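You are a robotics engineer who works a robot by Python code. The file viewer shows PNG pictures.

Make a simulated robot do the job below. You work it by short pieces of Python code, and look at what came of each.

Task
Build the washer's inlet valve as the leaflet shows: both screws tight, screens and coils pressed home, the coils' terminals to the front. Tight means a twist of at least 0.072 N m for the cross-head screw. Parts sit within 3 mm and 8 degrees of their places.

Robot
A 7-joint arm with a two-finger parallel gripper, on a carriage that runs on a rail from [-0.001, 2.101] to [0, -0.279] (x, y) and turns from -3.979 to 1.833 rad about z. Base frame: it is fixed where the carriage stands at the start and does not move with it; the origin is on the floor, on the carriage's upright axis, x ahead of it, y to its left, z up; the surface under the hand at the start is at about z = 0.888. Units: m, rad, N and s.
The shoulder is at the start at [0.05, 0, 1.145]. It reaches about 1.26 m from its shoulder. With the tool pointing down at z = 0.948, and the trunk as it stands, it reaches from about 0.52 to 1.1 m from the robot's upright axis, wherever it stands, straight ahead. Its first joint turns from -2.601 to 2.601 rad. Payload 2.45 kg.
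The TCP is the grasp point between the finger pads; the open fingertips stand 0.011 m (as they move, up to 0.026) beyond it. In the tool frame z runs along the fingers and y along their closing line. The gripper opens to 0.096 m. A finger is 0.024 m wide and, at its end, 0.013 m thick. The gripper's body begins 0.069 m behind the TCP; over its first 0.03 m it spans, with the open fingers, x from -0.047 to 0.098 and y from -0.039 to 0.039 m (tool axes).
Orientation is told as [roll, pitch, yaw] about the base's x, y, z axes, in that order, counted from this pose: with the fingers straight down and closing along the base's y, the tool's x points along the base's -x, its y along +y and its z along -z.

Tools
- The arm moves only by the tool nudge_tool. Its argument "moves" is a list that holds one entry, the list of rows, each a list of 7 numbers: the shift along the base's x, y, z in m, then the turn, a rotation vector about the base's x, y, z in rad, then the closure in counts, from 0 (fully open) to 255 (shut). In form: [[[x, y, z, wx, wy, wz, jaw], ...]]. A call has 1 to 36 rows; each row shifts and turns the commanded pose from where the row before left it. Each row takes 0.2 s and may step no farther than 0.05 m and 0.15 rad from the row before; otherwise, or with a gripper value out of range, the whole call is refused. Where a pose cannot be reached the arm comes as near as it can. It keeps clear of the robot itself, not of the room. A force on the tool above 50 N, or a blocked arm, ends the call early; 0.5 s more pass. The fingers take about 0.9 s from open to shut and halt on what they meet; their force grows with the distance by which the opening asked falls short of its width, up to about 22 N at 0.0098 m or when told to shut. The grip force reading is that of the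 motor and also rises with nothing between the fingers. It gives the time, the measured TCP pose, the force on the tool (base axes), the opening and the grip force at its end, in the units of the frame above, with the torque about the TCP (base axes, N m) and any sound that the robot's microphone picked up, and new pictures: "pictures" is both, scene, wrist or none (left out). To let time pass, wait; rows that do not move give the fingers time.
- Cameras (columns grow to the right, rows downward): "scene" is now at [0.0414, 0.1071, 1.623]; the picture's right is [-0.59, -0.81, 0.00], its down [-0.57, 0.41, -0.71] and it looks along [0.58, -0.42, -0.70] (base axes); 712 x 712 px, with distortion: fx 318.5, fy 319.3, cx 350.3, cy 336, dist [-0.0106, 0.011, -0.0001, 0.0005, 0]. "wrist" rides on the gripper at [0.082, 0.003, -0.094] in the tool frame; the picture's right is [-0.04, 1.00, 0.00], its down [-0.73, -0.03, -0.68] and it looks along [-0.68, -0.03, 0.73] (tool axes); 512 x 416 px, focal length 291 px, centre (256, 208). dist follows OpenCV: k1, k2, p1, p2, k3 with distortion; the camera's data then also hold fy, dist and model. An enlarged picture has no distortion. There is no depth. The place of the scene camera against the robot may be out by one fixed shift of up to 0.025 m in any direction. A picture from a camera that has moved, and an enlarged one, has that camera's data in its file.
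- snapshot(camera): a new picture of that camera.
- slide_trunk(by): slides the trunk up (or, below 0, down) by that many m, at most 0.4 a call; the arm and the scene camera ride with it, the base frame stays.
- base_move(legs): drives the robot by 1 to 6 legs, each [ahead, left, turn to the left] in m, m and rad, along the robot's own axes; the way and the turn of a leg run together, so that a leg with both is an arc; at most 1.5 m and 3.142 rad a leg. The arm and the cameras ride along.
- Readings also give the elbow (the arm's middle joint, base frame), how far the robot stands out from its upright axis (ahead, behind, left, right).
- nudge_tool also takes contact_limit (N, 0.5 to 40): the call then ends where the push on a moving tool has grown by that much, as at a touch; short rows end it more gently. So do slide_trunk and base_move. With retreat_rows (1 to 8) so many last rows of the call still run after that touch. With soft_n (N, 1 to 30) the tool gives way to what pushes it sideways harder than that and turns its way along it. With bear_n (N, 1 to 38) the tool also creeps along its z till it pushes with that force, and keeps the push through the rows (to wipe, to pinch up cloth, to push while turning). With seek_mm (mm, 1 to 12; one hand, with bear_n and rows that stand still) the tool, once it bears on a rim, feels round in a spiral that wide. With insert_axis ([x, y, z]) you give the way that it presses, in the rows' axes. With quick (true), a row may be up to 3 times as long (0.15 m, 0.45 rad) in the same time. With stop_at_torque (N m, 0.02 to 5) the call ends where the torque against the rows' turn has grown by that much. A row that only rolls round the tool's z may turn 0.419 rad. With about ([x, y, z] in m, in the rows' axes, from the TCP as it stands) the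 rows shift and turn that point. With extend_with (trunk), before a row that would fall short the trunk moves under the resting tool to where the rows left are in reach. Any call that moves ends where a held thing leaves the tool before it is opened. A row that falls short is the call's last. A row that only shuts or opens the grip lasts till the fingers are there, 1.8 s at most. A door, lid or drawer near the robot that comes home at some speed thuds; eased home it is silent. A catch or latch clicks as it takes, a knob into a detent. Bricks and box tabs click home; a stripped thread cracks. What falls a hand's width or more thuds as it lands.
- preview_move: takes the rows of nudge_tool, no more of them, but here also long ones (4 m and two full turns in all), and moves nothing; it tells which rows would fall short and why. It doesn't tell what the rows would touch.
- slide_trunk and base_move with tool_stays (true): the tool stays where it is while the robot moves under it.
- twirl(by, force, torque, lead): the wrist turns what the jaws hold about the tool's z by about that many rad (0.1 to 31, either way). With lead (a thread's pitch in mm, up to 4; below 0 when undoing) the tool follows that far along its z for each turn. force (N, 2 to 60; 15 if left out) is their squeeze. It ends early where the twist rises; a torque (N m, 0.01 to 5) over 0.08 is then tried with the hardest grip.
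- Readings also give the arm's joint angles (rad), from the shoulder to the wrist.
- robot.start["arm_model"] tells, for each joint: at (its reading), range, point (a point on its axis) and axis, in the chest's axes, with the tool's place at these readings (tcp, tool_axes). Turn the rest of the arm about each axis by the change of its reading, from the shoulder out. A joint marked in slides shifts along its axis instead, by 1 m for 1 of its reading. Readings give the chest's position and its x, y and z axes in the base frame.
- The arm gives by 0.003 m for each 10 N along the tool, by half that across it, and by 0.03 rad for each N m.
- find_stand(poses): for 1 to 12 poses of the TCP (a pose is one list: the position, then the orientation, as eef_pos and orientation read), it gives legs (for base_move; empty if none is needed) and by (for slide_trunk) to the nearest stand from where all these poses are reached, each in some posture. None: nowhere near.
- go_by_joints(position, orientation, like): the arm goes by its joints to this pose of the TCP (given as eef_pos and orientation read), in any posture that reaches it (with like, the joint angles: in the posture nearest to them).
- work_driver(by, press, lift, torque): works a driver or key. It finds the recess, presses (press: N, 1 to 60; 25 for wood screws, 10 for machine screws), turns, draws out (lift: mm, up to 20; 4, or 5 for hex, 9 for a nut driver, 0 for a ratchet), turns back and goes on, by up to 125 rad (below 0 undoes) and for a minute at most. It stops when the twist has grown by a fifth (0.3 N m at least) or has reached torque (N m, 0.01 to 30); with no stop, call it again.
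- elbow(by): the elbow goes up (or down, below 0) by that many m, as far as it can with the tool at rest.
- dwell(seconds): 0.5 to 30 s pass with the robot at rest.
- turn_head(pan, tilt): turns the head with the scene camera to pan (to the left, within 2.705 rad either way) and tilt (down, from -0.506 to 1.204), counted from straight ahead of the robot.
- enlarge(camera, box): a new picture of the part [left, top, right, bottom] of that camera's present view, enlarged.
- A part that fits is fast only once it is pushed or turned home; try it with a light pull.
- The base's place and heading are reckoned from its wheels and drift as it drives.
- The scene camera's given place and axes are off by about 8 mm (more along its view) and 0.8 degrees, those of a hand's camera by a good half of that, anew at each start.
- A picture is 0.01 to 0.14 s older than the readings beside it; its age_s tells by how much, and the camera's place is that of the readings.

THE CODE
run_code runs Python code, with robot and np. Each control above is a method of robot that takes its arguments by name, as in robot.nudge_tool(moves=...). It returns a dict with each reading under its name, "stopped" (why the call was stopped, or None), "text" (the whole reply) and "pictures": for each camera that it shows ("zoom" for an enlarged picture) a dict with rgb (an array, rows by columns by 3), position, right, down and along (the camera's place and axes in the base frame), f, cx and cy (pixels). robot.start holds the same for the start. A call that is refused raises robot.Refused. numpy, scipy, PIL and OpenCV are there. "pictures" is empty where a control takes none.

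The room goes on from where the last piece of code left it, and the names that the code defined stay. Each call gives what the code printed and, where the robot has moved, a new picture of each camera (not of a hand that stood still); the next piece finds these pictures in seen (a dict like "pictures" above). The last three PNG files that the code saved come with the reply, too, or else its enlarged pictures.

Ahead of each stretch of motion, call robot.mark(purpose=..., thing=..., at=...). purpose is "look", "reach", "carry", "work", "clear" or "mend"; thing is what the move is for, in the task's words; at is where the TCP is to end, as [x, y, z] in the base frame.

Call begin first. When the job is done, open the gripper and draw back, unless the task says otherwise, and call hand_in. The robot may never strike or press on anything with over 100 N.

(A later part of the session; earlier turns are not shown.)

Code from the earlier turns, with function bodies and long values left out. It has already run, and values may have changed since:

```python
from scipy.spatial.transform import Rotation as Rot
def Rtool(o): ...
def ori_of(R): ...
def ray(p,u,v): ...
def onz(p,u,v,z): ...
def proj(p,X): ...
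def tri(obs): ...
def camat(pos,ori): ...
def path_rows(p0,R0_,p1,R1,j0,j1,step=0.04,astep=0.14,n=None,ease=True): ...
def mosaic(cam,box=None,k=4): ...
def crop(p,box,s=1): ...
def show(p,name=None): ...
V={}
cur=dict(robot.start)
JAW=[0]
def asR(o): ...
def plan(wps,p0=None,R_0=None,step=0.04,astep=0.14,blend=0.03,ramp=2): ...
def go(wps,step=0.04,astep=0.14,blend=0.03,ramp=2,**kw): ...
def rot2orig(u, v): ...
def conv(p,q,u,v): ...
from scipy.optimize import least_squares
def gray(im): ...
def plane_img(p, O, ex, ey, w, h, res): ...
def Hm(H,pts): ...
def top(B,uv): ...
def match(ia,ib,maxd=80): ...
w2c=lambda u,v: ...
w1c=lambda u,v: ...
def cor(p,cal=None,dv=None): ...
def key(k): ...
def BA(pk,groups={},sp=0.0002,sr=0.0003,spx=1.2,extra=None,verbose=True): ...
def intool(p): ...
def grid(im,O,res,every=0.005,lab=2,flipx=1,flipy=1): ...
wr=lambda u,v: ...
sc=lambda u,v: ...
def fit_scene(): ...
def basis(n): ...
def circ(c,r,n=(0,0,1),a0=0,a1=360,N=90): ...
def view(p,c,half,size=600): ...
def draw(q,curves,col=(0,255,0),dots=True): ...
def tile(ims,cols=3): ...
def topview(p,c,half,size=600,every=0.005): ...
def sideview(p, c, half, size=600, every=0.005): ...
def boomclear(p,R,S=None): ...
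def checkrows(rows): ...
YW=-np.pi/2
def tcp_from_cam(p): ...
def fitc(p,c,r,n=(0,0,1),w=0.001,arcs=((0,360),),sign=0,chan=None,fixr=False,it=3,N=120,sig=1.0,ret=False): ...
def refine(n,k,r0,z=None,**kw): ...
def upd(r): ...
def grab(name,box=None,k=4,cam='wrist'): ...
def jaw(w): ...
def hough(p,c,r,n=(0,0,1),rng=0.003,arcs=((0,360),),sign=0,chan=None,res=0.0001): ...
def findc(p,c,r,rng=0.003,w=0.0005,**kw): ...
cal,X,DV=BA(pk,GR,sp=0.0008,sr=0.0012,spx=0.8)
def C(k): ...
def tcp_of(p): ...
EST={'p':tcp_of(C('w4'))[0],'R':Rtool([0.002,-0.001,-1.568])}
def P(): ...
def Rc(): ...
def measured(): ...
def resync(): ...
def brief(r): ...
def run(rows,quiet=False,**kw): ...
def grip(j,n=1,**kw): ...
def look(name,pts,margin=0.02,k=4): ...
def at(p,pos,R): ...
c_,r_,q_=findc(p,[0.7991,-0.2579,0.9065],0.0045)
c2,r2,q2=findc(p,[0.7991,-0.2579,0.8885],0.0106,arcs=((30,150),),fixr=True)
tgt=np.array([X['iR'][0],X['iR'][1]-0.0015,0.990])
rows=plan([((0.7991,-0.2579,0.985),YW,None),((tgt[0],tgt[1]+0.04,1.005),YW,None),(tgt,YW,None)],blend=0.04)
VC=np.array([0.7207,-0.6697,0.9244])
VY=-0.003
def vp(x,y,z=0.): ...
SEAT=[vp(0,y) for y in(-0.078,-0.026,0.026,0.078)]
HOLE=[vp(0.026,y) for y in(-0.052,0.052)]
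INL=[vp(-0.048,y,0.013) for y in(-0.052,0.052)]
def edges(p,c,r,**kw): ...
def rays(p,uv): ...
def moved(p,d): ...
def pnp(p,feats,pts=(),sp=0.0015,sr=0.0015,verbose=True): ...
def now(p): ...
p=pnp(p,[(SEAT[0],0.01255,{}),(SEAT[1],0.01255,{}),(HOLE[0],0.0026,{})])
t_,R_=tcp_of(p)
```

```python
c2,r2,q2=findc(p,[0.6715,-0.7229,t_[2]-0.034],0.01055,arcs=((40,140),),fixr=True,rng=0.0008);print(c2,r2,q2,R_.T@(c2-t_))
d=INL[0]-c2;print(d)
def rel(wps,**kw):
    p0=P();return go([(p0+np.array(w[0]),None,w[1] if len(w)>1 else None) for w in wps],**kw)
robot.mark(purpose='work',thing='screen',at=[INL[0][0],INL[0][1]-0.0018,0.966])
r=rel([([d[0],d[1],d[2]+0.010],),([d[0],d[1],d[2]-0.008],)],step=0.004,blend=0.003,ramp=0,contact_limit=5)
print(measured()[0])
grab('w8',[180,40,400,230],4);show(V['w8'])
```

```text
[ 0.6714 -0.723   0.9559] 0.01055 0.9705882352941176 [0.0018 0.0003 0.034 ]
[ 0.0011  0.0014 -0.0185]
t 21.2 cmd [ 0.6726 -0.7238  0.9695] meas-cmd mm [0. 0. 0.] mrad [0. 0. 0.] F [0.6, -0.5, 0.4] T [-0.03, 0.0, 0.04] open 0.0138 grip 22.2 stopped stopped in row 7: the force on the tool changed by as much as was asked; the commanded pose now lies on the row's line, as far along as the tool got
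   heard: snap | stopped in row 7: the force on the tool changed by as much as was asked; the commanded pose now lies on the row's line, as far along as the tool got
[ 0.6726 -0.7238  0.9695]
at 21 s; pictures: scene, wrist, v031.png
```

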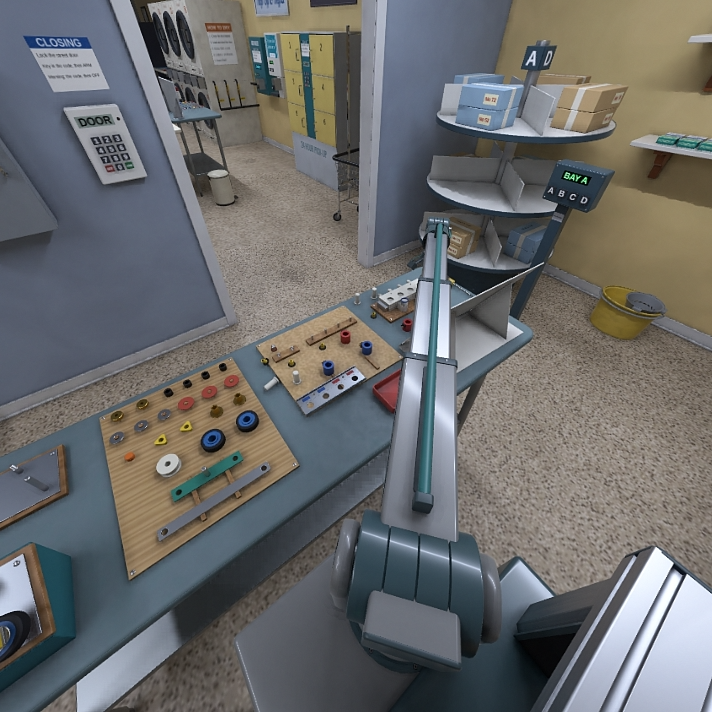

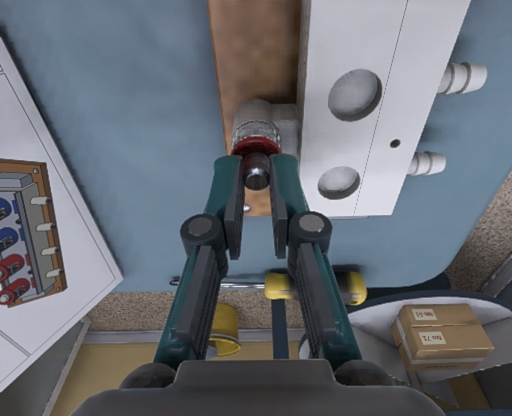

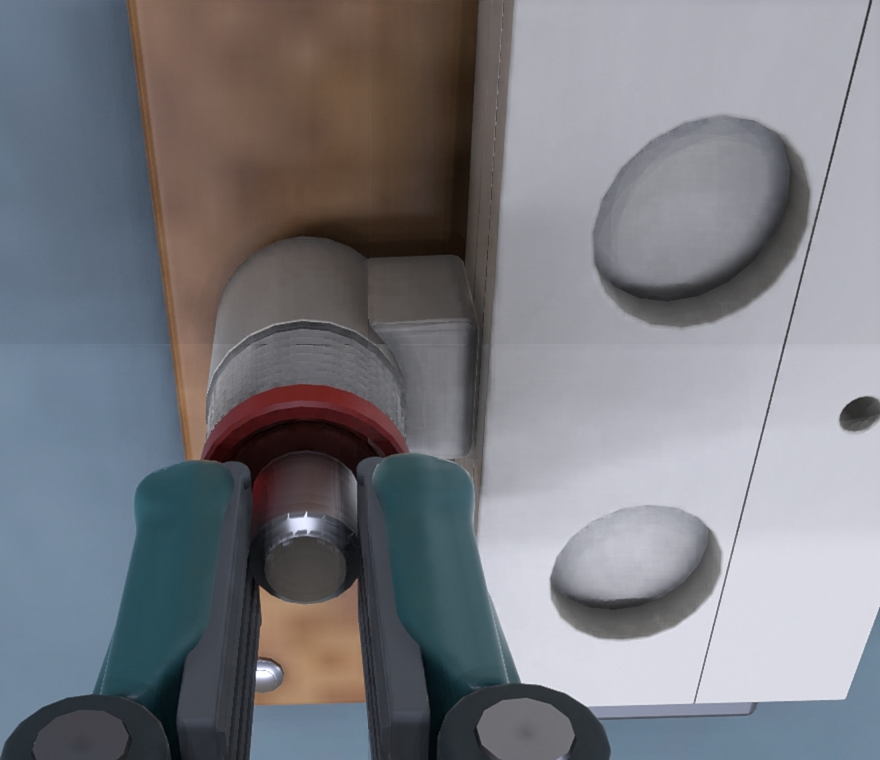

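```python
def dz(d,step=0.001,j=None,**kw):
    n=int(np.ceil(abs(d)/step-1e-9));return run([[0,0,d/n,0,0,0,JAW[0] if j is None else j]]*n,**kw)
VF=lambda ids,hs=():[(SEAT[i],0.01255,{}) for i in ids]+[(HOLE[i],0.00264,{}) for i in hs]
print(tcp_of(pnp(now(V['w8']),VF([0,1])))[0])
r=dz(-0.009,0.0015,contact_limit=14)
grab('w9',[180,40,400,230],4);print(tcp_of(pnp(now(V['w9']),VF([0,1])))[0]);show(V['w9'])
```

```text
pnp [-0.52 -0.42 -0.15 -0.71  0.06  3.26  0.    0.01] sd [0.22 0.19 0.28 1.55 1.41 0.92] cost 5.6
[ 0.6723 -0.7243  0.9694]
t 23.4 cmd [ 0.6722 -0.7239  0.9689] meas-cmd mm [0. 0. 0.] mrad [0. 0. 0.] F [-0.6, -0.5, 3.1] T [-0.01, 0.05, -0.02] open 0.0138 grip 22.1 stopped stopped in row 6: the force on the tool changed by as much as was asked; the commanded pose now lies on the row's line, as far along as the tool got
   stopped in row 6: the force on the tool changed by as much as was asked; the commanded pose now lies on the row's line, as far along as the tool got
  pnp [-0.22  0.12 -1.29 -0.29  0.1   2.42 -0.    0.01] sd [0.22 0.17 0.26 1.4  1.41 0.89] cost 5.2
[ 0.6722 -0.7238  0.9677]
at 23 s; pictures: scene, wrist, v032.png
```

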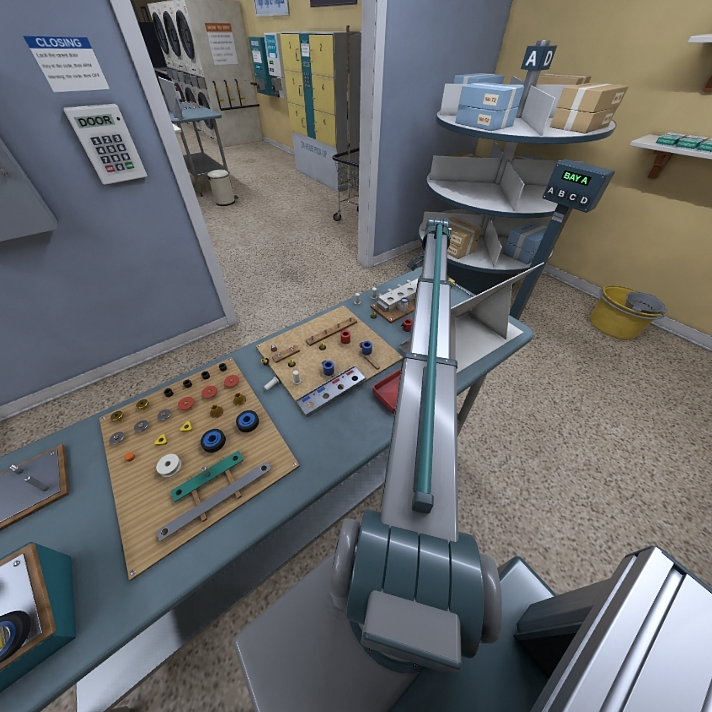

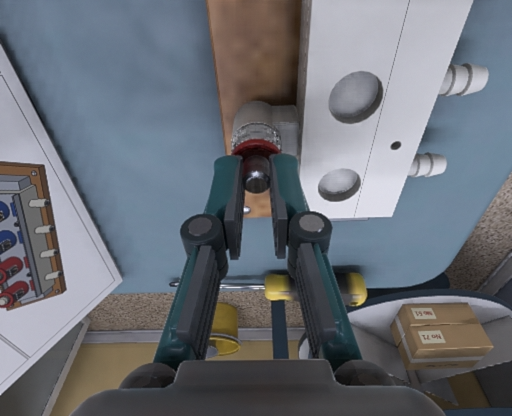

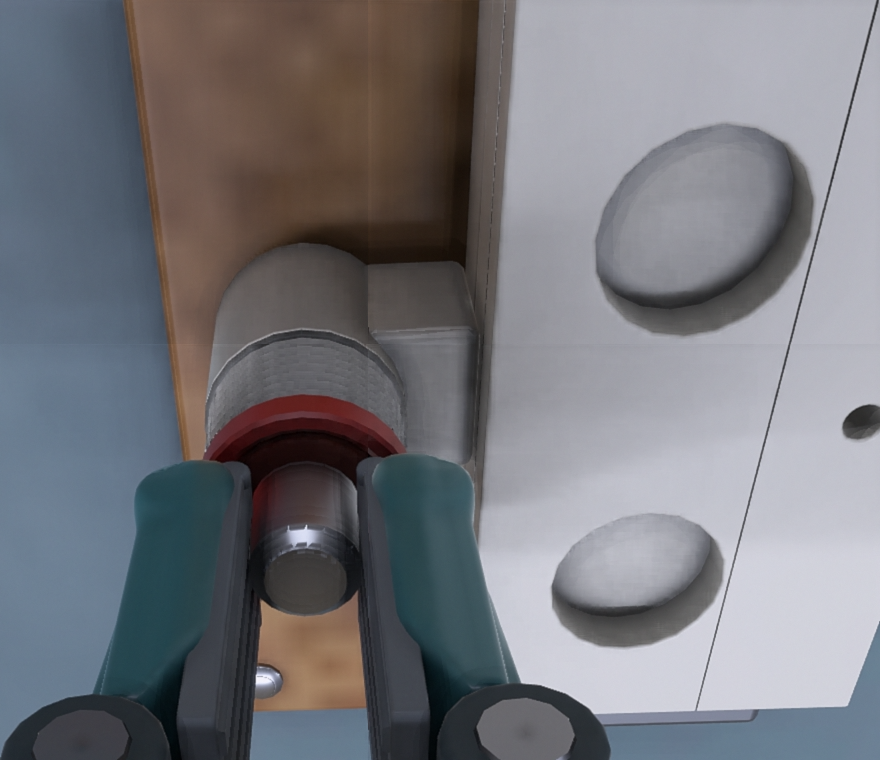

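```python
r=run([[0,0,0.001,0,0,0,255],[0,0,0.001,0,0,0,255],[0,0,0,0,0,0,255],[0,0,0,0,0,0,255]])
grab('w10',[180,40,400,230],4);print(tcp_of(pnp(now(V['w10']),VF([0,1])))[0])
show(tile([crop(V[k],[170,330,450,640],2) for k in('w8','w9','w10')]))
```

```text
t 24.3 cmd [ 0.6722 -0.7239  0.9709] meas-cmd mm [-0.   0.1 -2. ] mrad [-0.4 -0.6  0.2] F [2.4, -1.9, -1.2] T [-0.08, 0.0, -0.02] open 0.0138 grip 22.0 stopped None
   mean force: [1.69, -1.64, -0.69]
  pnp [-0.25  0.09 -1.23 -0.36  0.07  2.72 -0.    0.01] sd [0.22 0.17 0.26 1.42 1.41 0.89] cost 5.3
[ 0.6722 -0.7238  0.9677]
at 24 s; pictures: scene, wrist, v033.png
```

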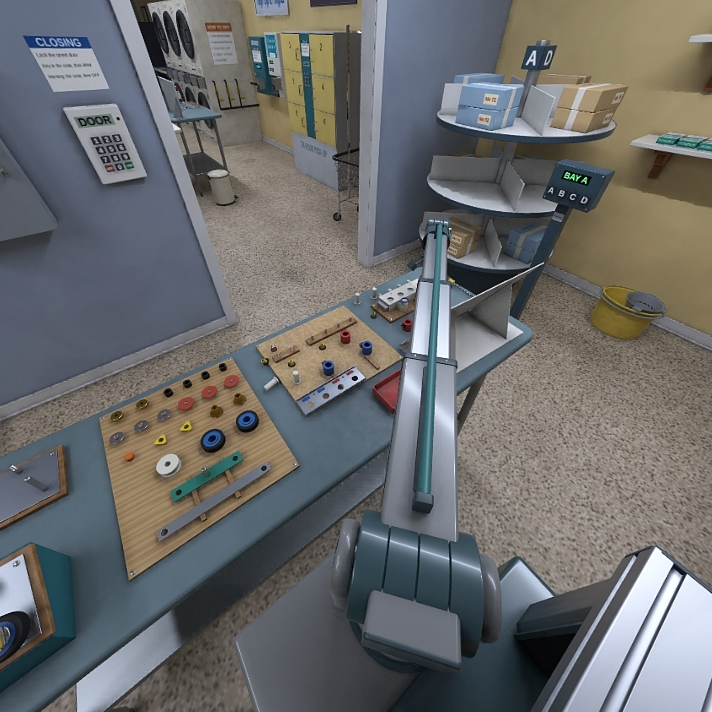

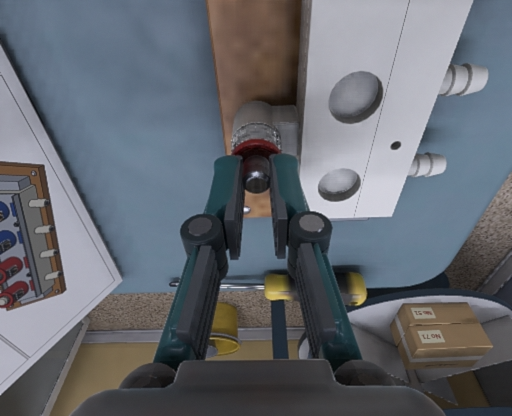

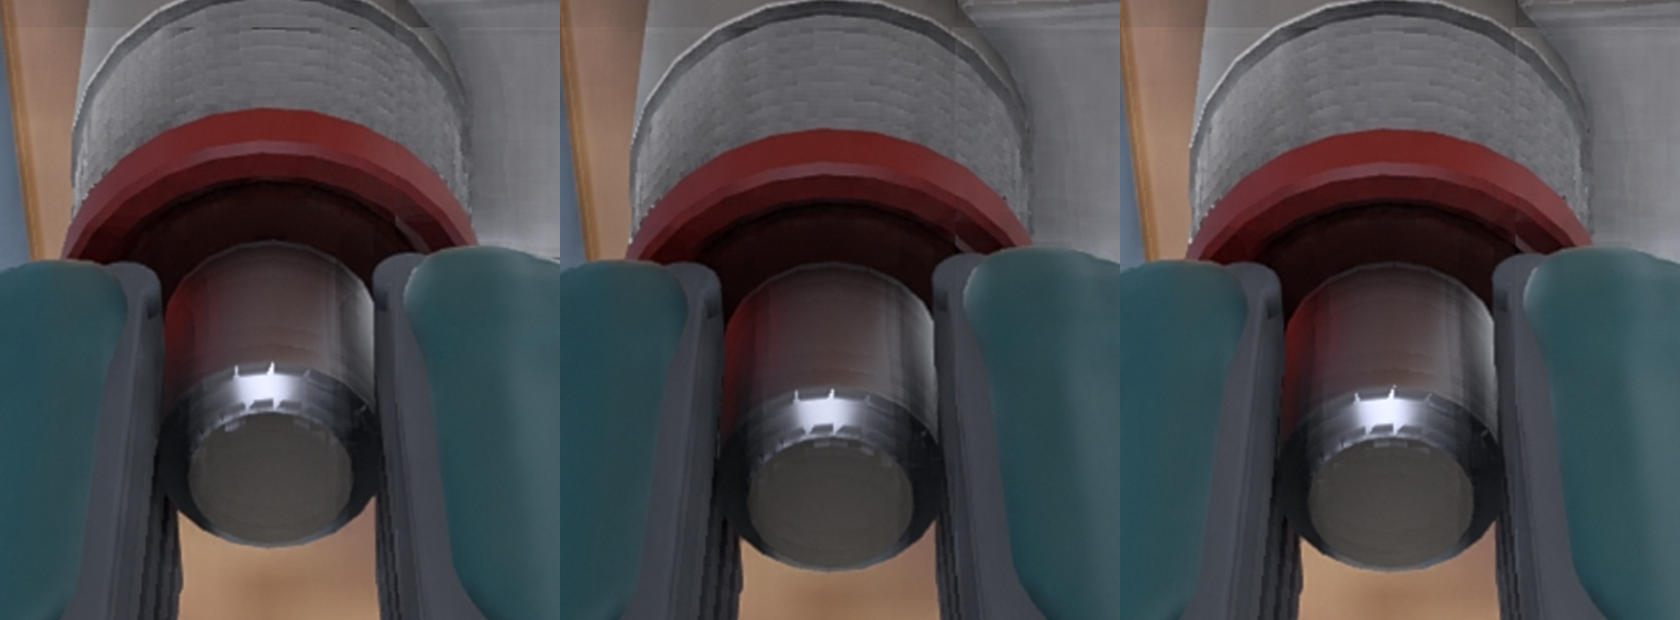

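```python
z0=measured()[0][2]
r=run([[0,0,0.0013,0,0,0,255],[0,0,0,0,0,0,255],[0,0,0,0,0,0,255]])
held=r['force'][2]<-1.2 and measured()[0][2]-z0<0.0008
print('held',held,measured()[0][2]-z0)
if held:
    robot.mark(purpose='clear',thing='screen',at=[0.6722,-0.72,1.0])
    grip(jaw(0.026))
    S1=np.array([0.7825,-0.1281,0.9065])
    robot.mark(purpose='reach',thing='screen',at=[S1[0],S1[1],0.9225])
    p0=P()
    r=go([((p0[0],p0[1],1.005),YW,None),((S1[0],S1[1]-0.03,0.99),YW,None),((S1[0],S1[1],0.947),YW,None)],blend=0.03)
    grab('s5',[360,270,450,340],6,cam='scene');show(crop(V['s5'],[0,0,540,420],2))
```

```text
t 25.0 cmd [ 0.6722 -0.7239  0.9722] meas-cmd mm [ 0.1 -0.  -3.3] mrad [0.8 1.2 0.2] F [-0.4, 0.5, -5.0] T [-0.01, 0.03, 0.03] open 0.0138 grip 22.2 stopped None
   mean force: [0.31, 0.12, -4.23]
held True -9.51657625969382e-06
t 26.0 cmd [ 0.6722 -0.7239  0.9722] meas-cmd mm [ 0.1 -0.1 -3.2] mrad [ 0.  -0.1  0.2] F [-0.4, 0.5, -0.1] T [0.03, 0.03, 0.0] open 0.0264 grip 0.1 stopped None
   mean force: [-0.11, -0.22, -0.59]
t 30.3 cmd [ 0.7825 -0.1281  0.947 ] meas-cmd mm [-0.9  0.4 -1.3] mrad [-0.7  0.7  3.7] F [0.2, -0.1, 0.1] T [0.02, 0.01, 0.04] open 0.0264 grip 0.0 stopped None
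at 30 s; pictures: scene, wrist, v034.png
```

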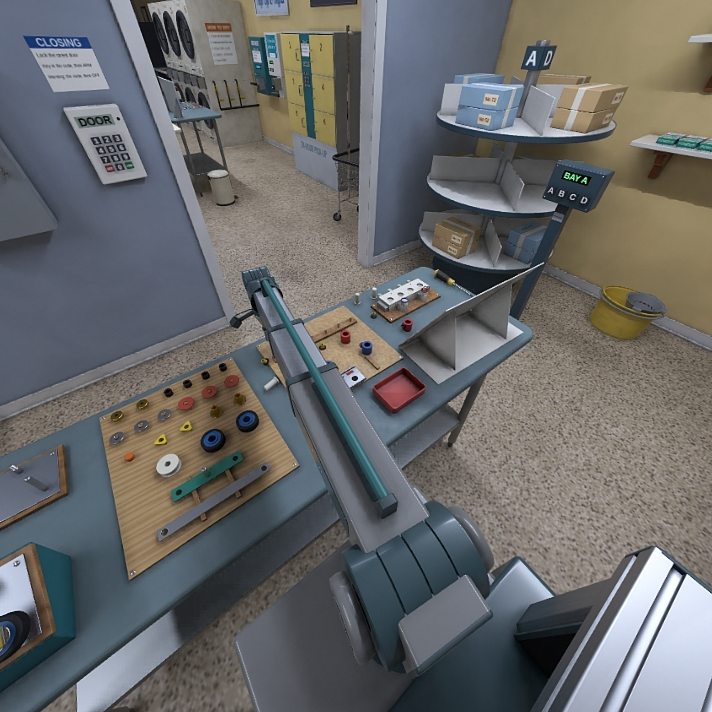

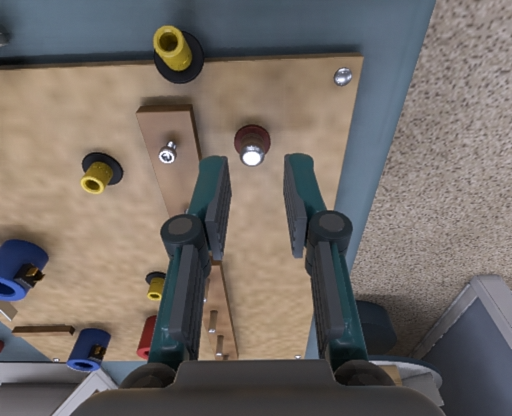

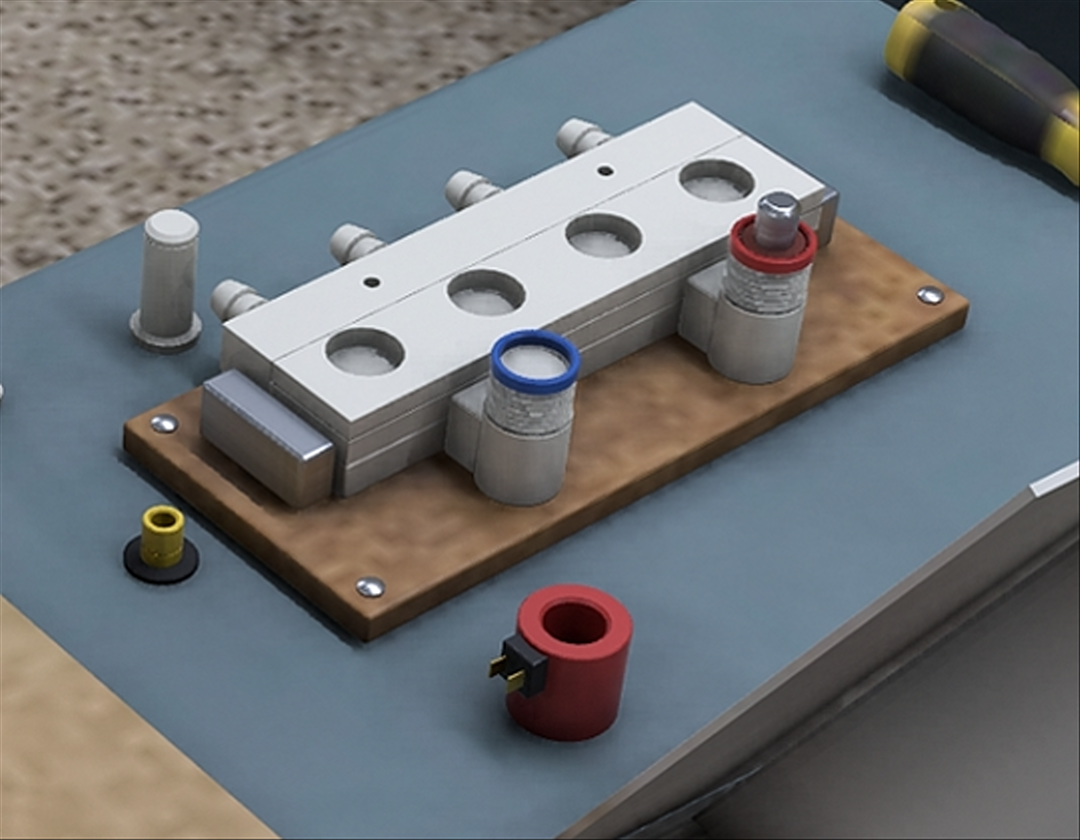

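```python
grab('w11',[0,0,380,240],5);p=now(V['w11']);ZB=0.8887
c_,r_,q_=findc(p,S1,0.0044);print('top',c_,r_,q_)
c2,r2,q2=findc(p,[c_[0],c_[1],ZB],0.0106,arcs=((0,180),),sign=1,rng=0.002);print('flange',c2,r2,q2)
print('Db',findc(p,X['Db'],0.0065),X['Db'])
show(draw(p,[circ(c_,r_,N=24),circ(c2,r2,N=48)]))
print(measured()[0])
```

```text
top [ 0.7794 -0.1278  0.9065] 0.004254251194148569 0.9583333333333334
flange [ 0.7794 -0.1275  0.8887] 0.010561839151172425 1.0
Db (array([ 0.6868, -0.142 ,  0.9069]), np.float64(0.006425658455395084), 0.9833333333333333) [ 0.6888 -0.1433  0.9069]
[ 0.7816 -0.1277  0.9457]
at 30 s; pictures: v035.png
```

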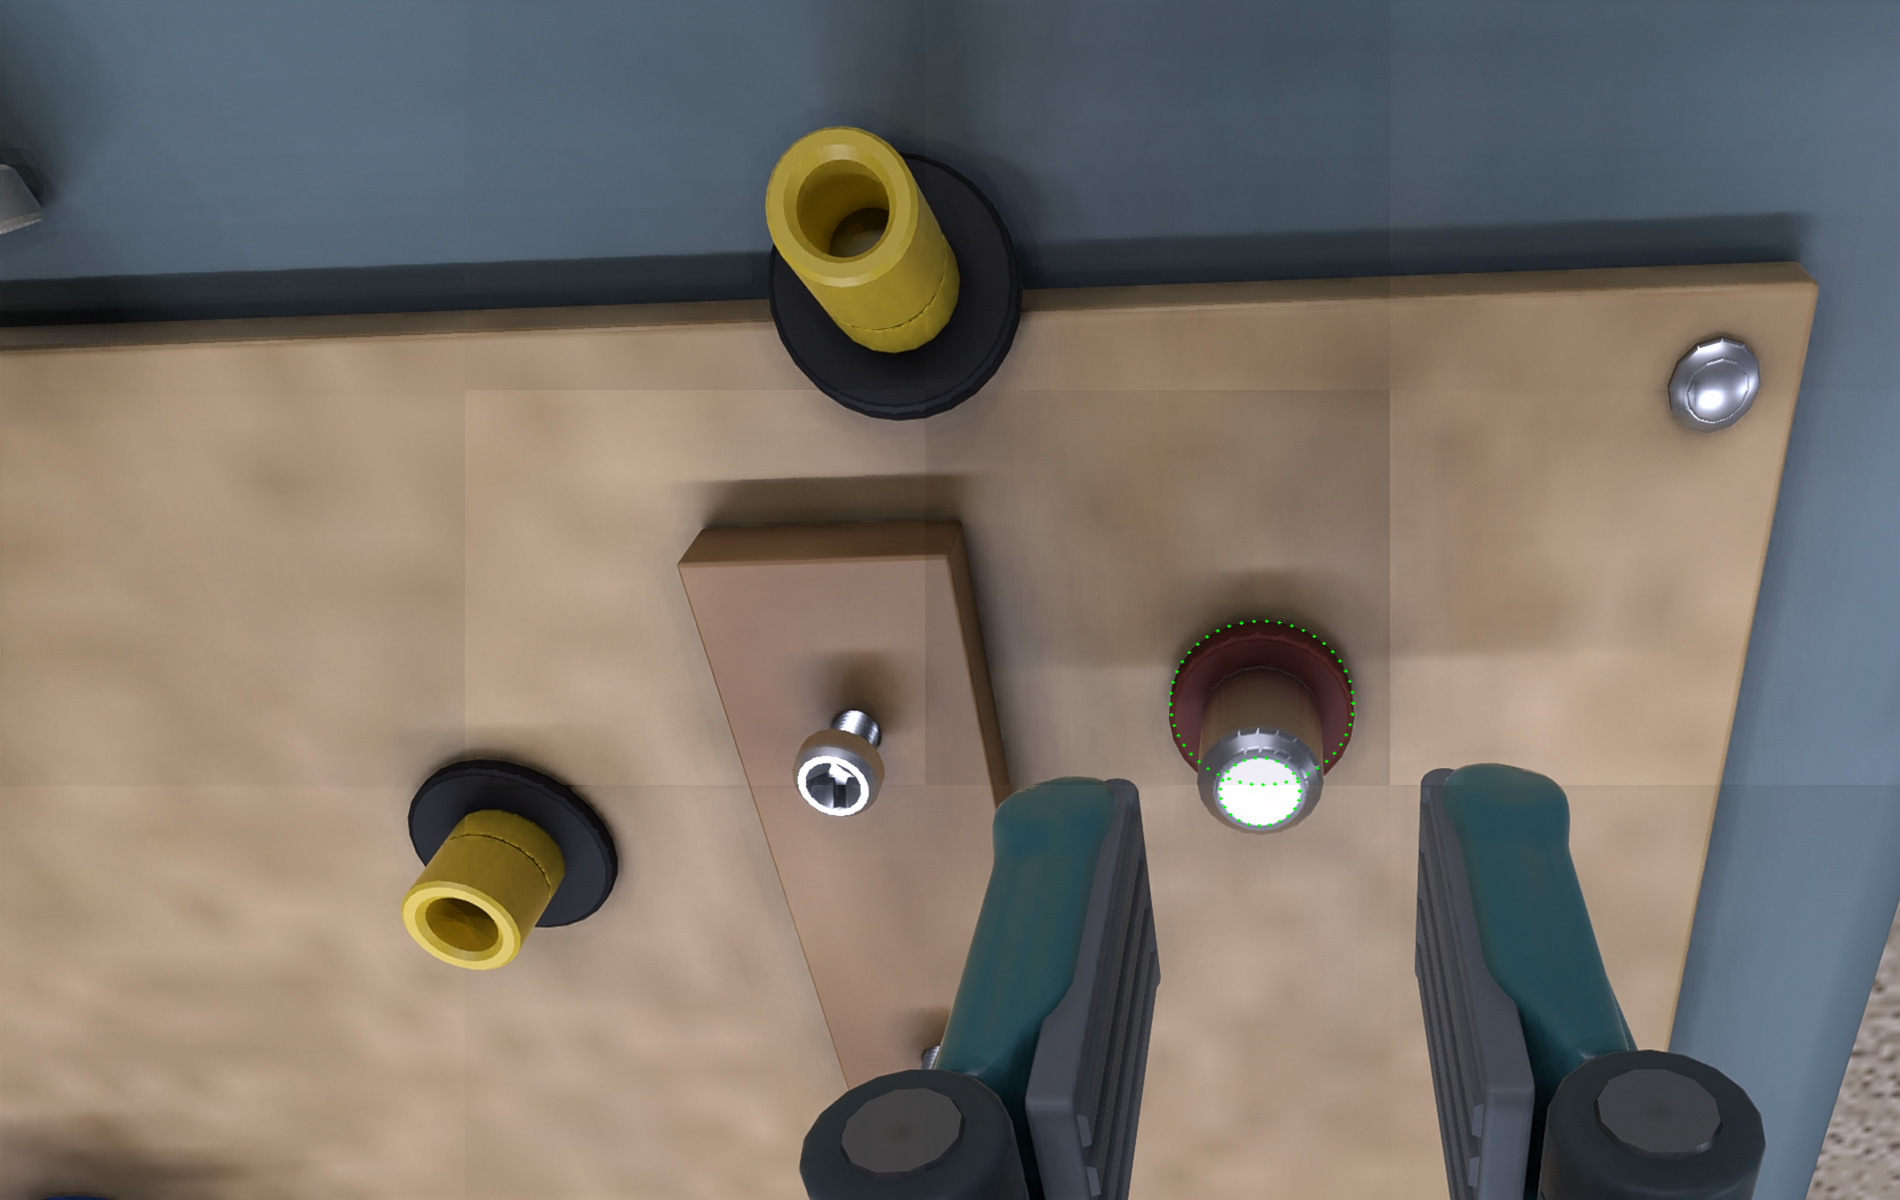

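```python
r=rel([([-0.0022,-0.0007,-0.008],),([-0.0022,-0.0007,-0.0245],)],step=0.012,blend=0.005,ramp=1)
p=now(look('w12',[[0.7794,-0.128,0.897]],0.022,5));t_,R_=tcp_of(p)
c2,r2,q2=findc(p,[t_[0],t_[1],ZB],0.01056,arcs=((0,180),),sign=1,rng=0.003);print('flange',R_.T@(c2-t_),r2,q2)
if q2>0.7 and np.linalg.norm((c2-t_)[:2])<0.004:
    r=grip(255)
    p0=P();tgt=np.array([INL[1][0],INL[1][1],0.990])
    robot.mark(purpose='carry',thing='screen',at=[tgt[0],tgt[1],0.969])
    r=go([((p0[0],p0[1],0.985),YW,None),((tgt[0],tgt[1]+0.04,1.005),YW,None),(tgt,YW,None)],blend=0.04)
    grab('w13',[180,20,420,260],4);p=pnp(now(V['w13']),VF([1,2,3],[1]));t_,R_=tcp_of(p);print(t_,ori_of(R_))
    c2,r2,q2=findc(p,[t_[0],t_[1],t_[2]-0.034],0.01055,arcs=((40,140),),fixr=True,rng=0.002,sign=1);print(c2,r2,q2,R_.T@(c2-t_))
    show(draw(view(p,(c2+INL[1])/2,0.03,900),[circ(c2,r2,N=48),circ(INL[1],0.0139,N=48)]))
```

```text
t 31.4 cmd [ 0.7803 -0.1288  0.9225] meas-cmd mm [-0.3 -0.3 -1.1] mrad [0.9 0.3 5.2] F [0.5, 0.1, -0.8] T [0.0, -0.03, 0.02] open 0.0264 grip 0.1 stopped None
flange [0.0007 0.0005 0.0327] 0.01057456559892776 1.0
t 32.2 cmd [ 0.7803 -0.1288  0.9225] meas-cmd mm [-0.2 -0.3 -1.1] mrad [0.8 0.1 5.2] F [-0.5, -0.2, 0.7] T [0.0, -0.02, -0.01] open 0.0137 grip 22.3 stopped None
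   mean force: [0.16, -0.13, 0.09]
t 36.1 cmd [ 0.6729 -0.6176  0.99  ] meas-cmd mm [ 0.1  0.2 -0.4] mrad [0.7 1.3 4.6] F [-0.4, 0.0, -0.1] T [0.01, -0.01, 0.0] open 0.0137 grip 22.2 stopped None
  pnp [-0.59  0.25 -1.11 -0.79 -0.06  2.24 -0.03  0.01  0.01  0.04] sd [0.2  0.12 0.23 0.98 1.16 0.5 ] cost 10.4
[ 0.6725 -0.6172  0.9886] [-0.0012 -0.0001 -1.5639]
[ 0.6727 -0.6172  0.9546] 0.01055 1.0 [-0.0001  0.0002  0.034 ]
at 36 s; pictures: scene, wrist, v036.png
```

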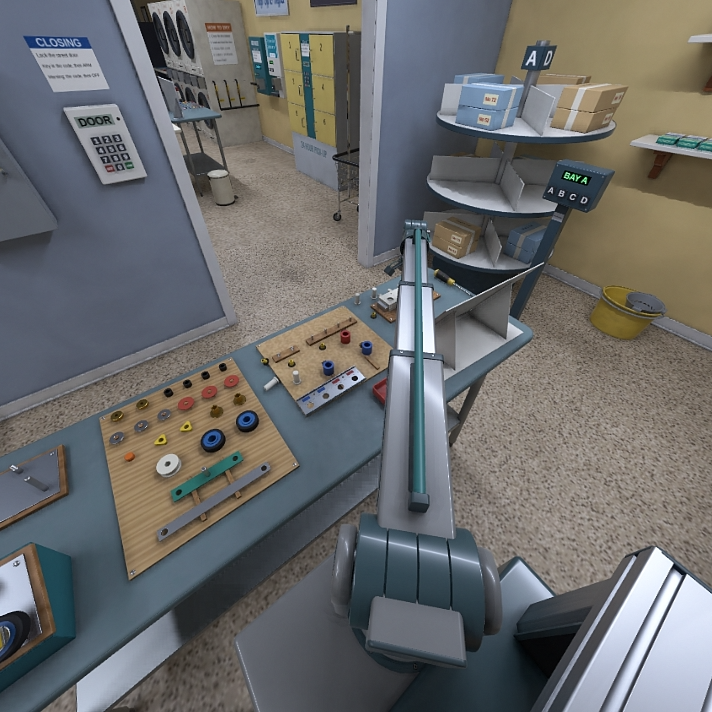

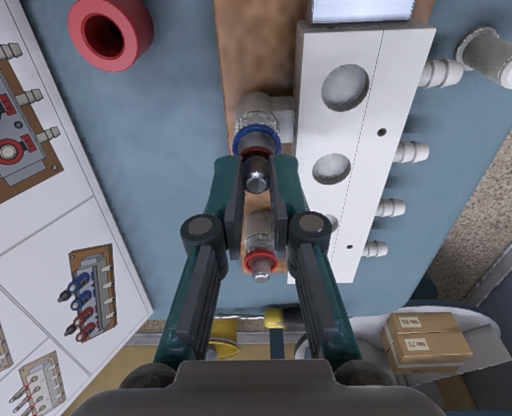

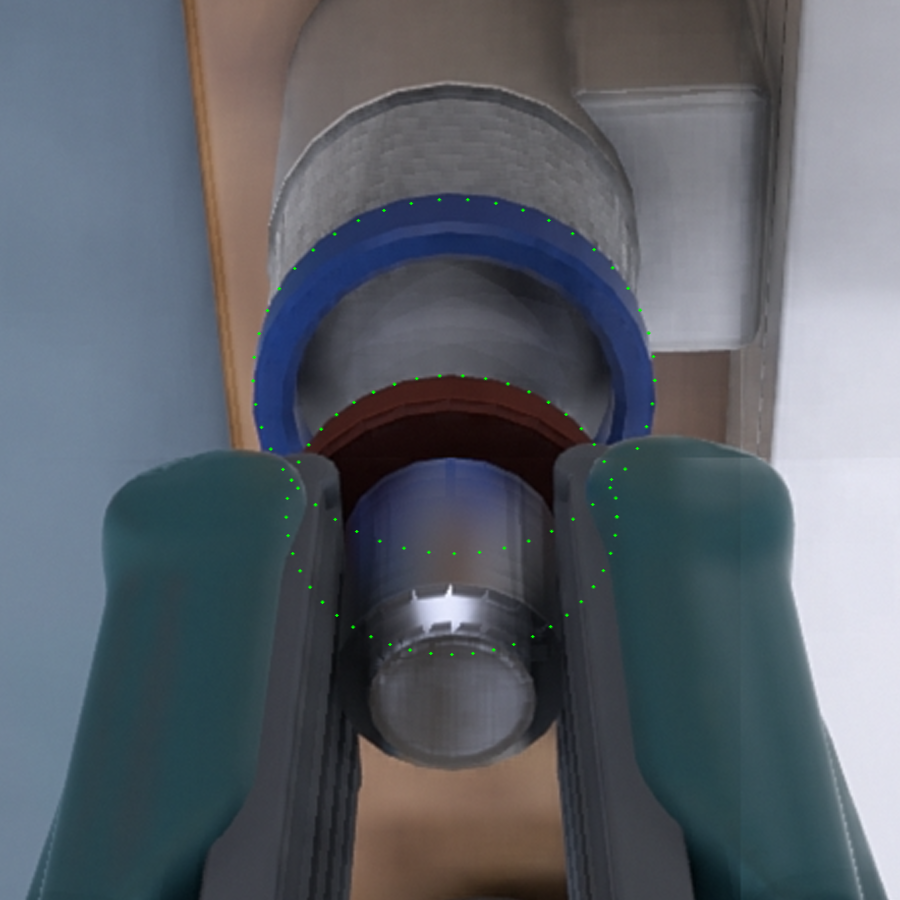

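```python
d=np.array([0.0002,-0.0008,0.9354-(t_[2]-0.0327)])
robot.mark(purpose='work',thing='screen',at=[INL[1][0],INL[1][1],0.968])
r=rel([([d[0],d[1],d[2]+0.011],),([d[0],d[1],d[2]-0.008],)],step=0.003,blend=0.003,ramp=0,contact_limit=12)
grab('w14',[180,40,400,230],4);p=pnp(now(V['w14']),VF([2,3]));print(tcp_of(p)[0]);show(V['w14'])
```

```text
t 38.7 cmd [ 0.6726 -0.6179  0.9679] meas-cmd mm [0. 0. 0.] mrad [0. 0. 0.] F [0.4, -0.2, -1.5] T [0.01, -0.01, 0.03] open 0.0137 grip 22.0 stopped stopped in row 10: the force on the tool changed by as much as was asked; the commanded pose now lies on the row's line, as far along as the tool got
   heard: snap | stopped in row 10: the force on the tool changed by as much as was asked; the commanded pose now lies on the row's line, as far along as the tool got
  pnp [-0.18 -0.25 -1.21 -0.14  0.08  2.47  0.    0.  ] sd [0.22 0.16 0.26 1.37 1.41 0.88] cost 4.6
[ 0.6726 -0.6182  0.9667]
at 39 s; pictures: scene, wrist, v037.png
```

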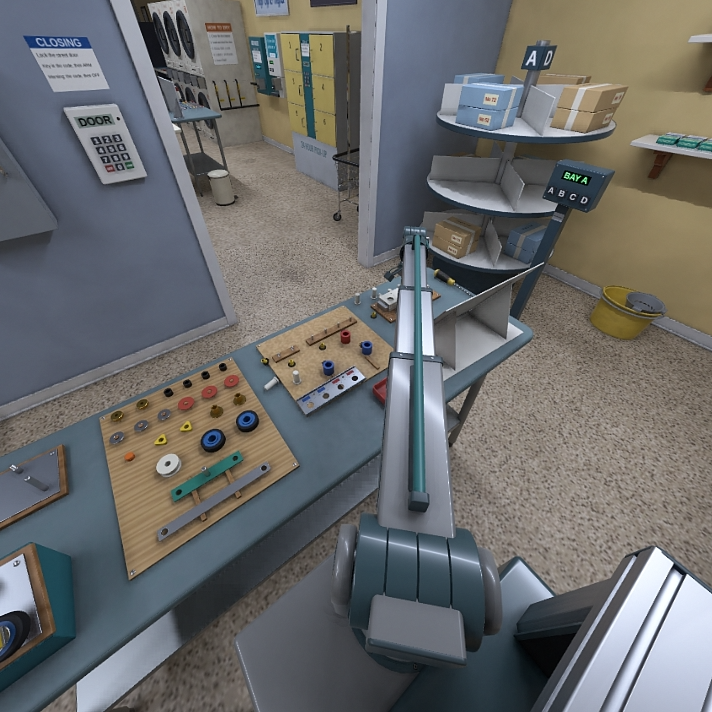

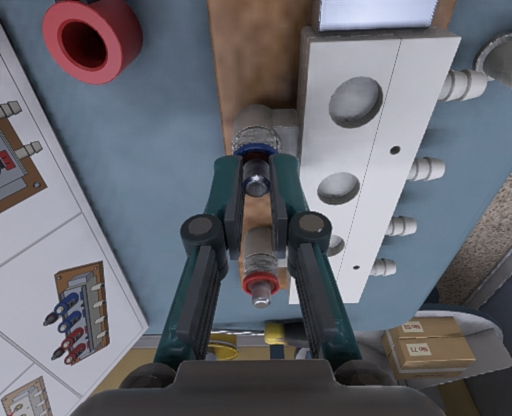

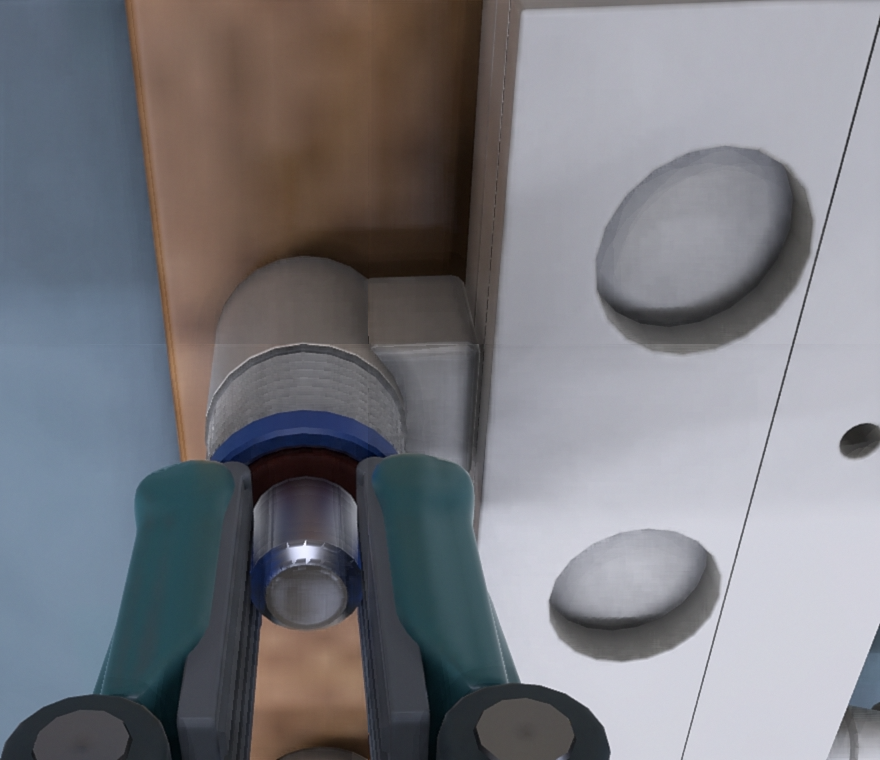

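```python
def pulltest(up=0.0012):
    z0=measured()[0][2];j=JAW[0]
    r=run([[0,0,up,0,0,0,j],[0,0,0,0,0,0,j],[0,0,0,0,0,0,j]])
    f=r.get('mean force',r['force'])[2];print('pull',f,'rise',measured()[0][2]-z0);return f<-2 and measured()[0][2]-z0<0.0008
ZT=0.8806
if pulltest():
    robot.mark(purpose='clear',thing='screen',at=[0.6726,-0.6179,0.995])
    grip(jaw(0.024));resync()
    Dc=np.array([0.7193,-0.5092,0.8987])
    robot.mark(purpose='reach',thing='diaphragm',at=[Dc[0],Dc[1],0.917])
    p0=P()
    r=go([((p0[0],p0[1],1.0),YW,None),((Dc[0],Dc[1],0.99),YW,None),((Dc[0],Dc[1],0.943),YW,None)],blend=0.03,step=0.03)
    grab('w15',[150,60,400,300],4);p=now(V['w15'])
    a=findc(p,Dc,0.0065,rng=0.004);print(a,measured()[0])
    show(draw(p,[circ(a[0],a[1],N=24),circ(a[0]-[0,0,0.018],0.012,N=48)]))
```

```text
t 39.5 cmd [ 0.6726 -0.6179  0.9691] meas-cmd mm [0.4 0.  1.2] mrad [-0.3 -1.6 -0.1] F [-0.8, -0.5, 0.4] T [0.02, 0.02, 0.01] open 0.0137 grip 21.9 stopped None
   mean force: [-0.93, -0.85, -2.36] | heard: pop
pull -2.36 rise 0.002436042400113858
at 39 s; pictures: scene, wrist
```

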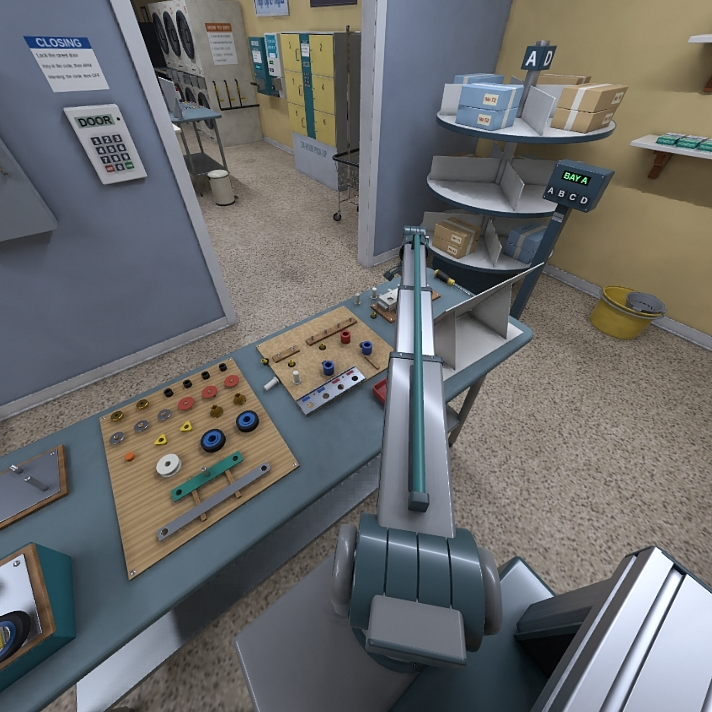

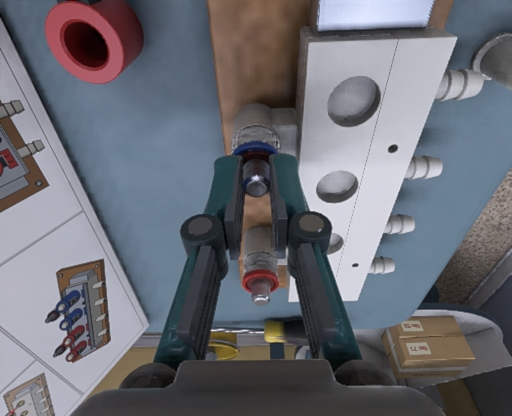

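```python
robot.mark(purpose='mend',thing='screen',at=[INL[1][0],INL[1][1],0.967])
r=dz(0.006,0.003)
r=dz(-0.018,0.002,contact_limit=12)
grab('w14',[180,40,400,230],4);p=pnp(now(V['w14']),VF([2,3]));print(tcp_of(p)[0]);show(V['w14'])
print(robot.dwell(seconds=0.5)['text'] if 0 else '')
```

```text
t 40.3 cmd [ 0.6726 -0.6179  0.9751] meas-cmd mm [0.2 1.  0.2] mrad [ 0.6 -1.1 -0.5] F [0.0, 0.2, -0.5] T [0.01, 0.04, -0.04] open 0.0137 grip 22.5 stopped None
t 42.6 cmd [ 0.6723 -0.6179  0.9673] meas-cmd mm [0. 0. 0.] mrad [0. 0. 0.] F [0.2, -1.0, 3.6] T [-0.01, -0.01, -0.02] open 0.0137 grip 22.2 stopped stopped in row 9: the force on the tool changed by as much as was asked; the commanded pose now lies on the row's line, as far along as the tool got
   heard: snap | stopped in row 9: the force on the tool changed by as much as was asked; the commanded pose now lies on the row's line, as far along as the tool got
  pnp [ 0.07 -0.18 -0.76 -0.29  0.15  2.73  0.01  0.01] sd [0.22 0.17 0.26 1.39 1.41 0.89] cost 4.8
[ 0.6726 -0.6182  0.9666]
at 43 s; pictures: scene, wrist, v038.png
```

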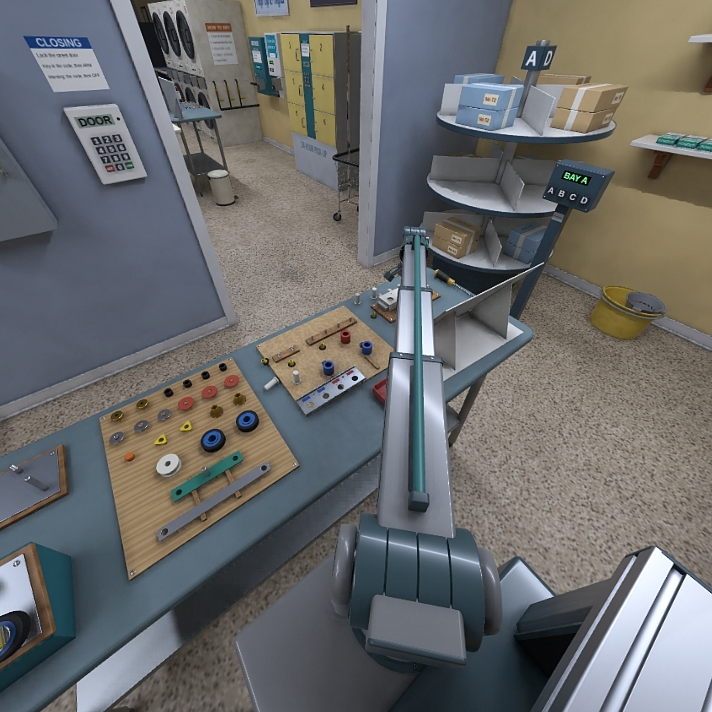

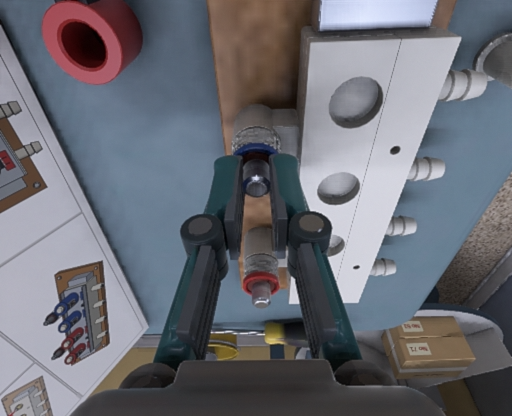

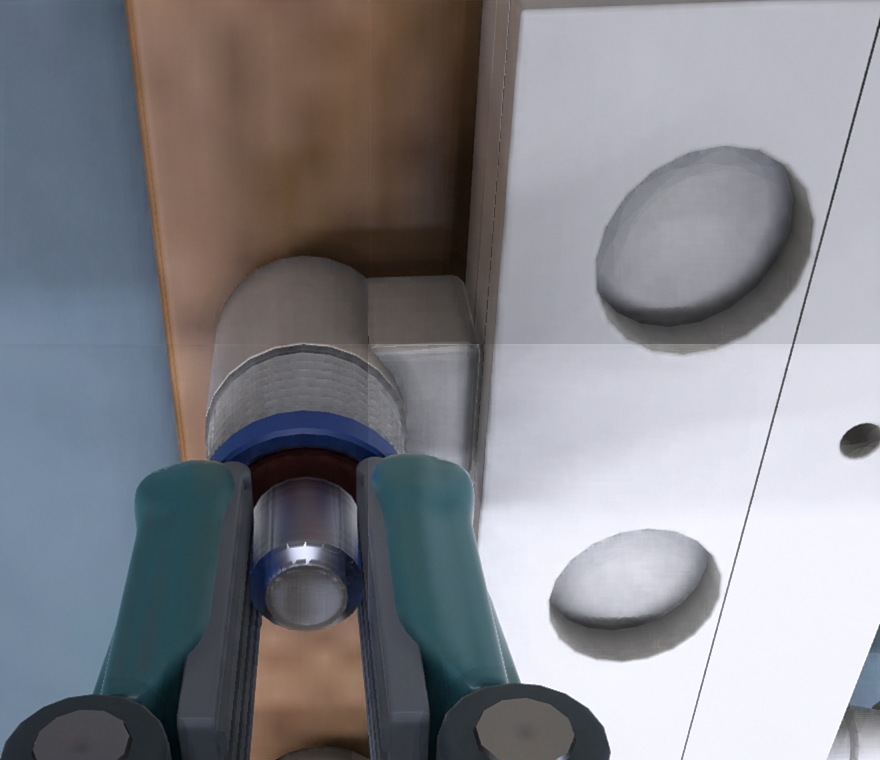

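```python
def pulltest(up=0.0012,need=-0.8):
    z0=measured()[0][2];j=JAW[0]
    r=run([[0,0,up/2,0,0,0,j]]*2+[[0,0,0,0,0,0,j]]*3)
    f=r.get('mean force',r['force'])[2];print('pull',f,'rise',measured()[0][2]-z0);return f<need and measured()[0][2]-z0<0.0008 and 'pop' not in r['text']
robot.mark(purpose='work',thing='screen',at=[INL[1][0],INL[1][1],0.967])
if pulltest(0.0025):
    robot.mark(purpose='clear',thing='screen',at=[0.6726,-0.6179,0.995])
    grip(jaw(0.024));resync()
    Dc=np.array([0.7193,-0.5092,0.8987])
    robot.mark(purpose='reach',thing='diaphragm',at=[Dc[0],Dc[1],0.917])
    p0=P()
    r=go([((p0[0],p0[1],1.0),YW,None),((Dc[0],Dc[1],0.99),YW,None),((Dc[0],Dc[1],0.943),YW,None)],blend=0.03,step=0.03)
    grab('w15',[150,60,400,300],4);p=now(V['w15'])
    a=findc(p,Dc,0.0065,rng=0.004);print(a,measured()[0])
    show(draw(p,[circ(a[0],a[1],N=24),circ(a[0]-[0,0,0.018],0.012,N=48)]))
```

```text
t 43.7 cmd [ 0.6723 -0.6179  0.9698] meas-cmd mm [ 0.1  0.  -2.5] mrad [-0.4  1.9 -0.1] F [-1.9, -2.8, -2.4] T [-0.04, -0.01, 0.01] open 0.0137 grip 21.6 stopped None
   mean force: [-1.11, -1.71, -2.19]
pull -2.19 rise 3.904275912569588e-05
t 44.5 cmd [ 0.6723 -0.6179  0.9698] meas-cmd mm [ 1.9  0.8 -1.3] mrad [-0.   2.   0.8] F [0.2, 0.2, 0.0] T [-0.01, -0.02, 0.01] open 0.0244 grip 0.0 stopped None
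   mean force: [-0.41, -0.78, -0.87]
t 46.8 cmd [ 0.7193 -0.5092  0.943 ] meas-cmd mm [-1.4  0.1  1. ] mrad [-2.3  1.1 -5. ] F [0.2, -0.5, -1.0] T [0.03, 0.0, -0.03] open 0.0244 grip 0.0 stopped None
(array([ 0.7192, -0.5096,  0.8987]), np.float64(0.006473732405067163), 0.9916666666666667) [ 0.7179 -0.5091  0.944 ]
at 47 s; pictures: scene, wrist, v039.png
```

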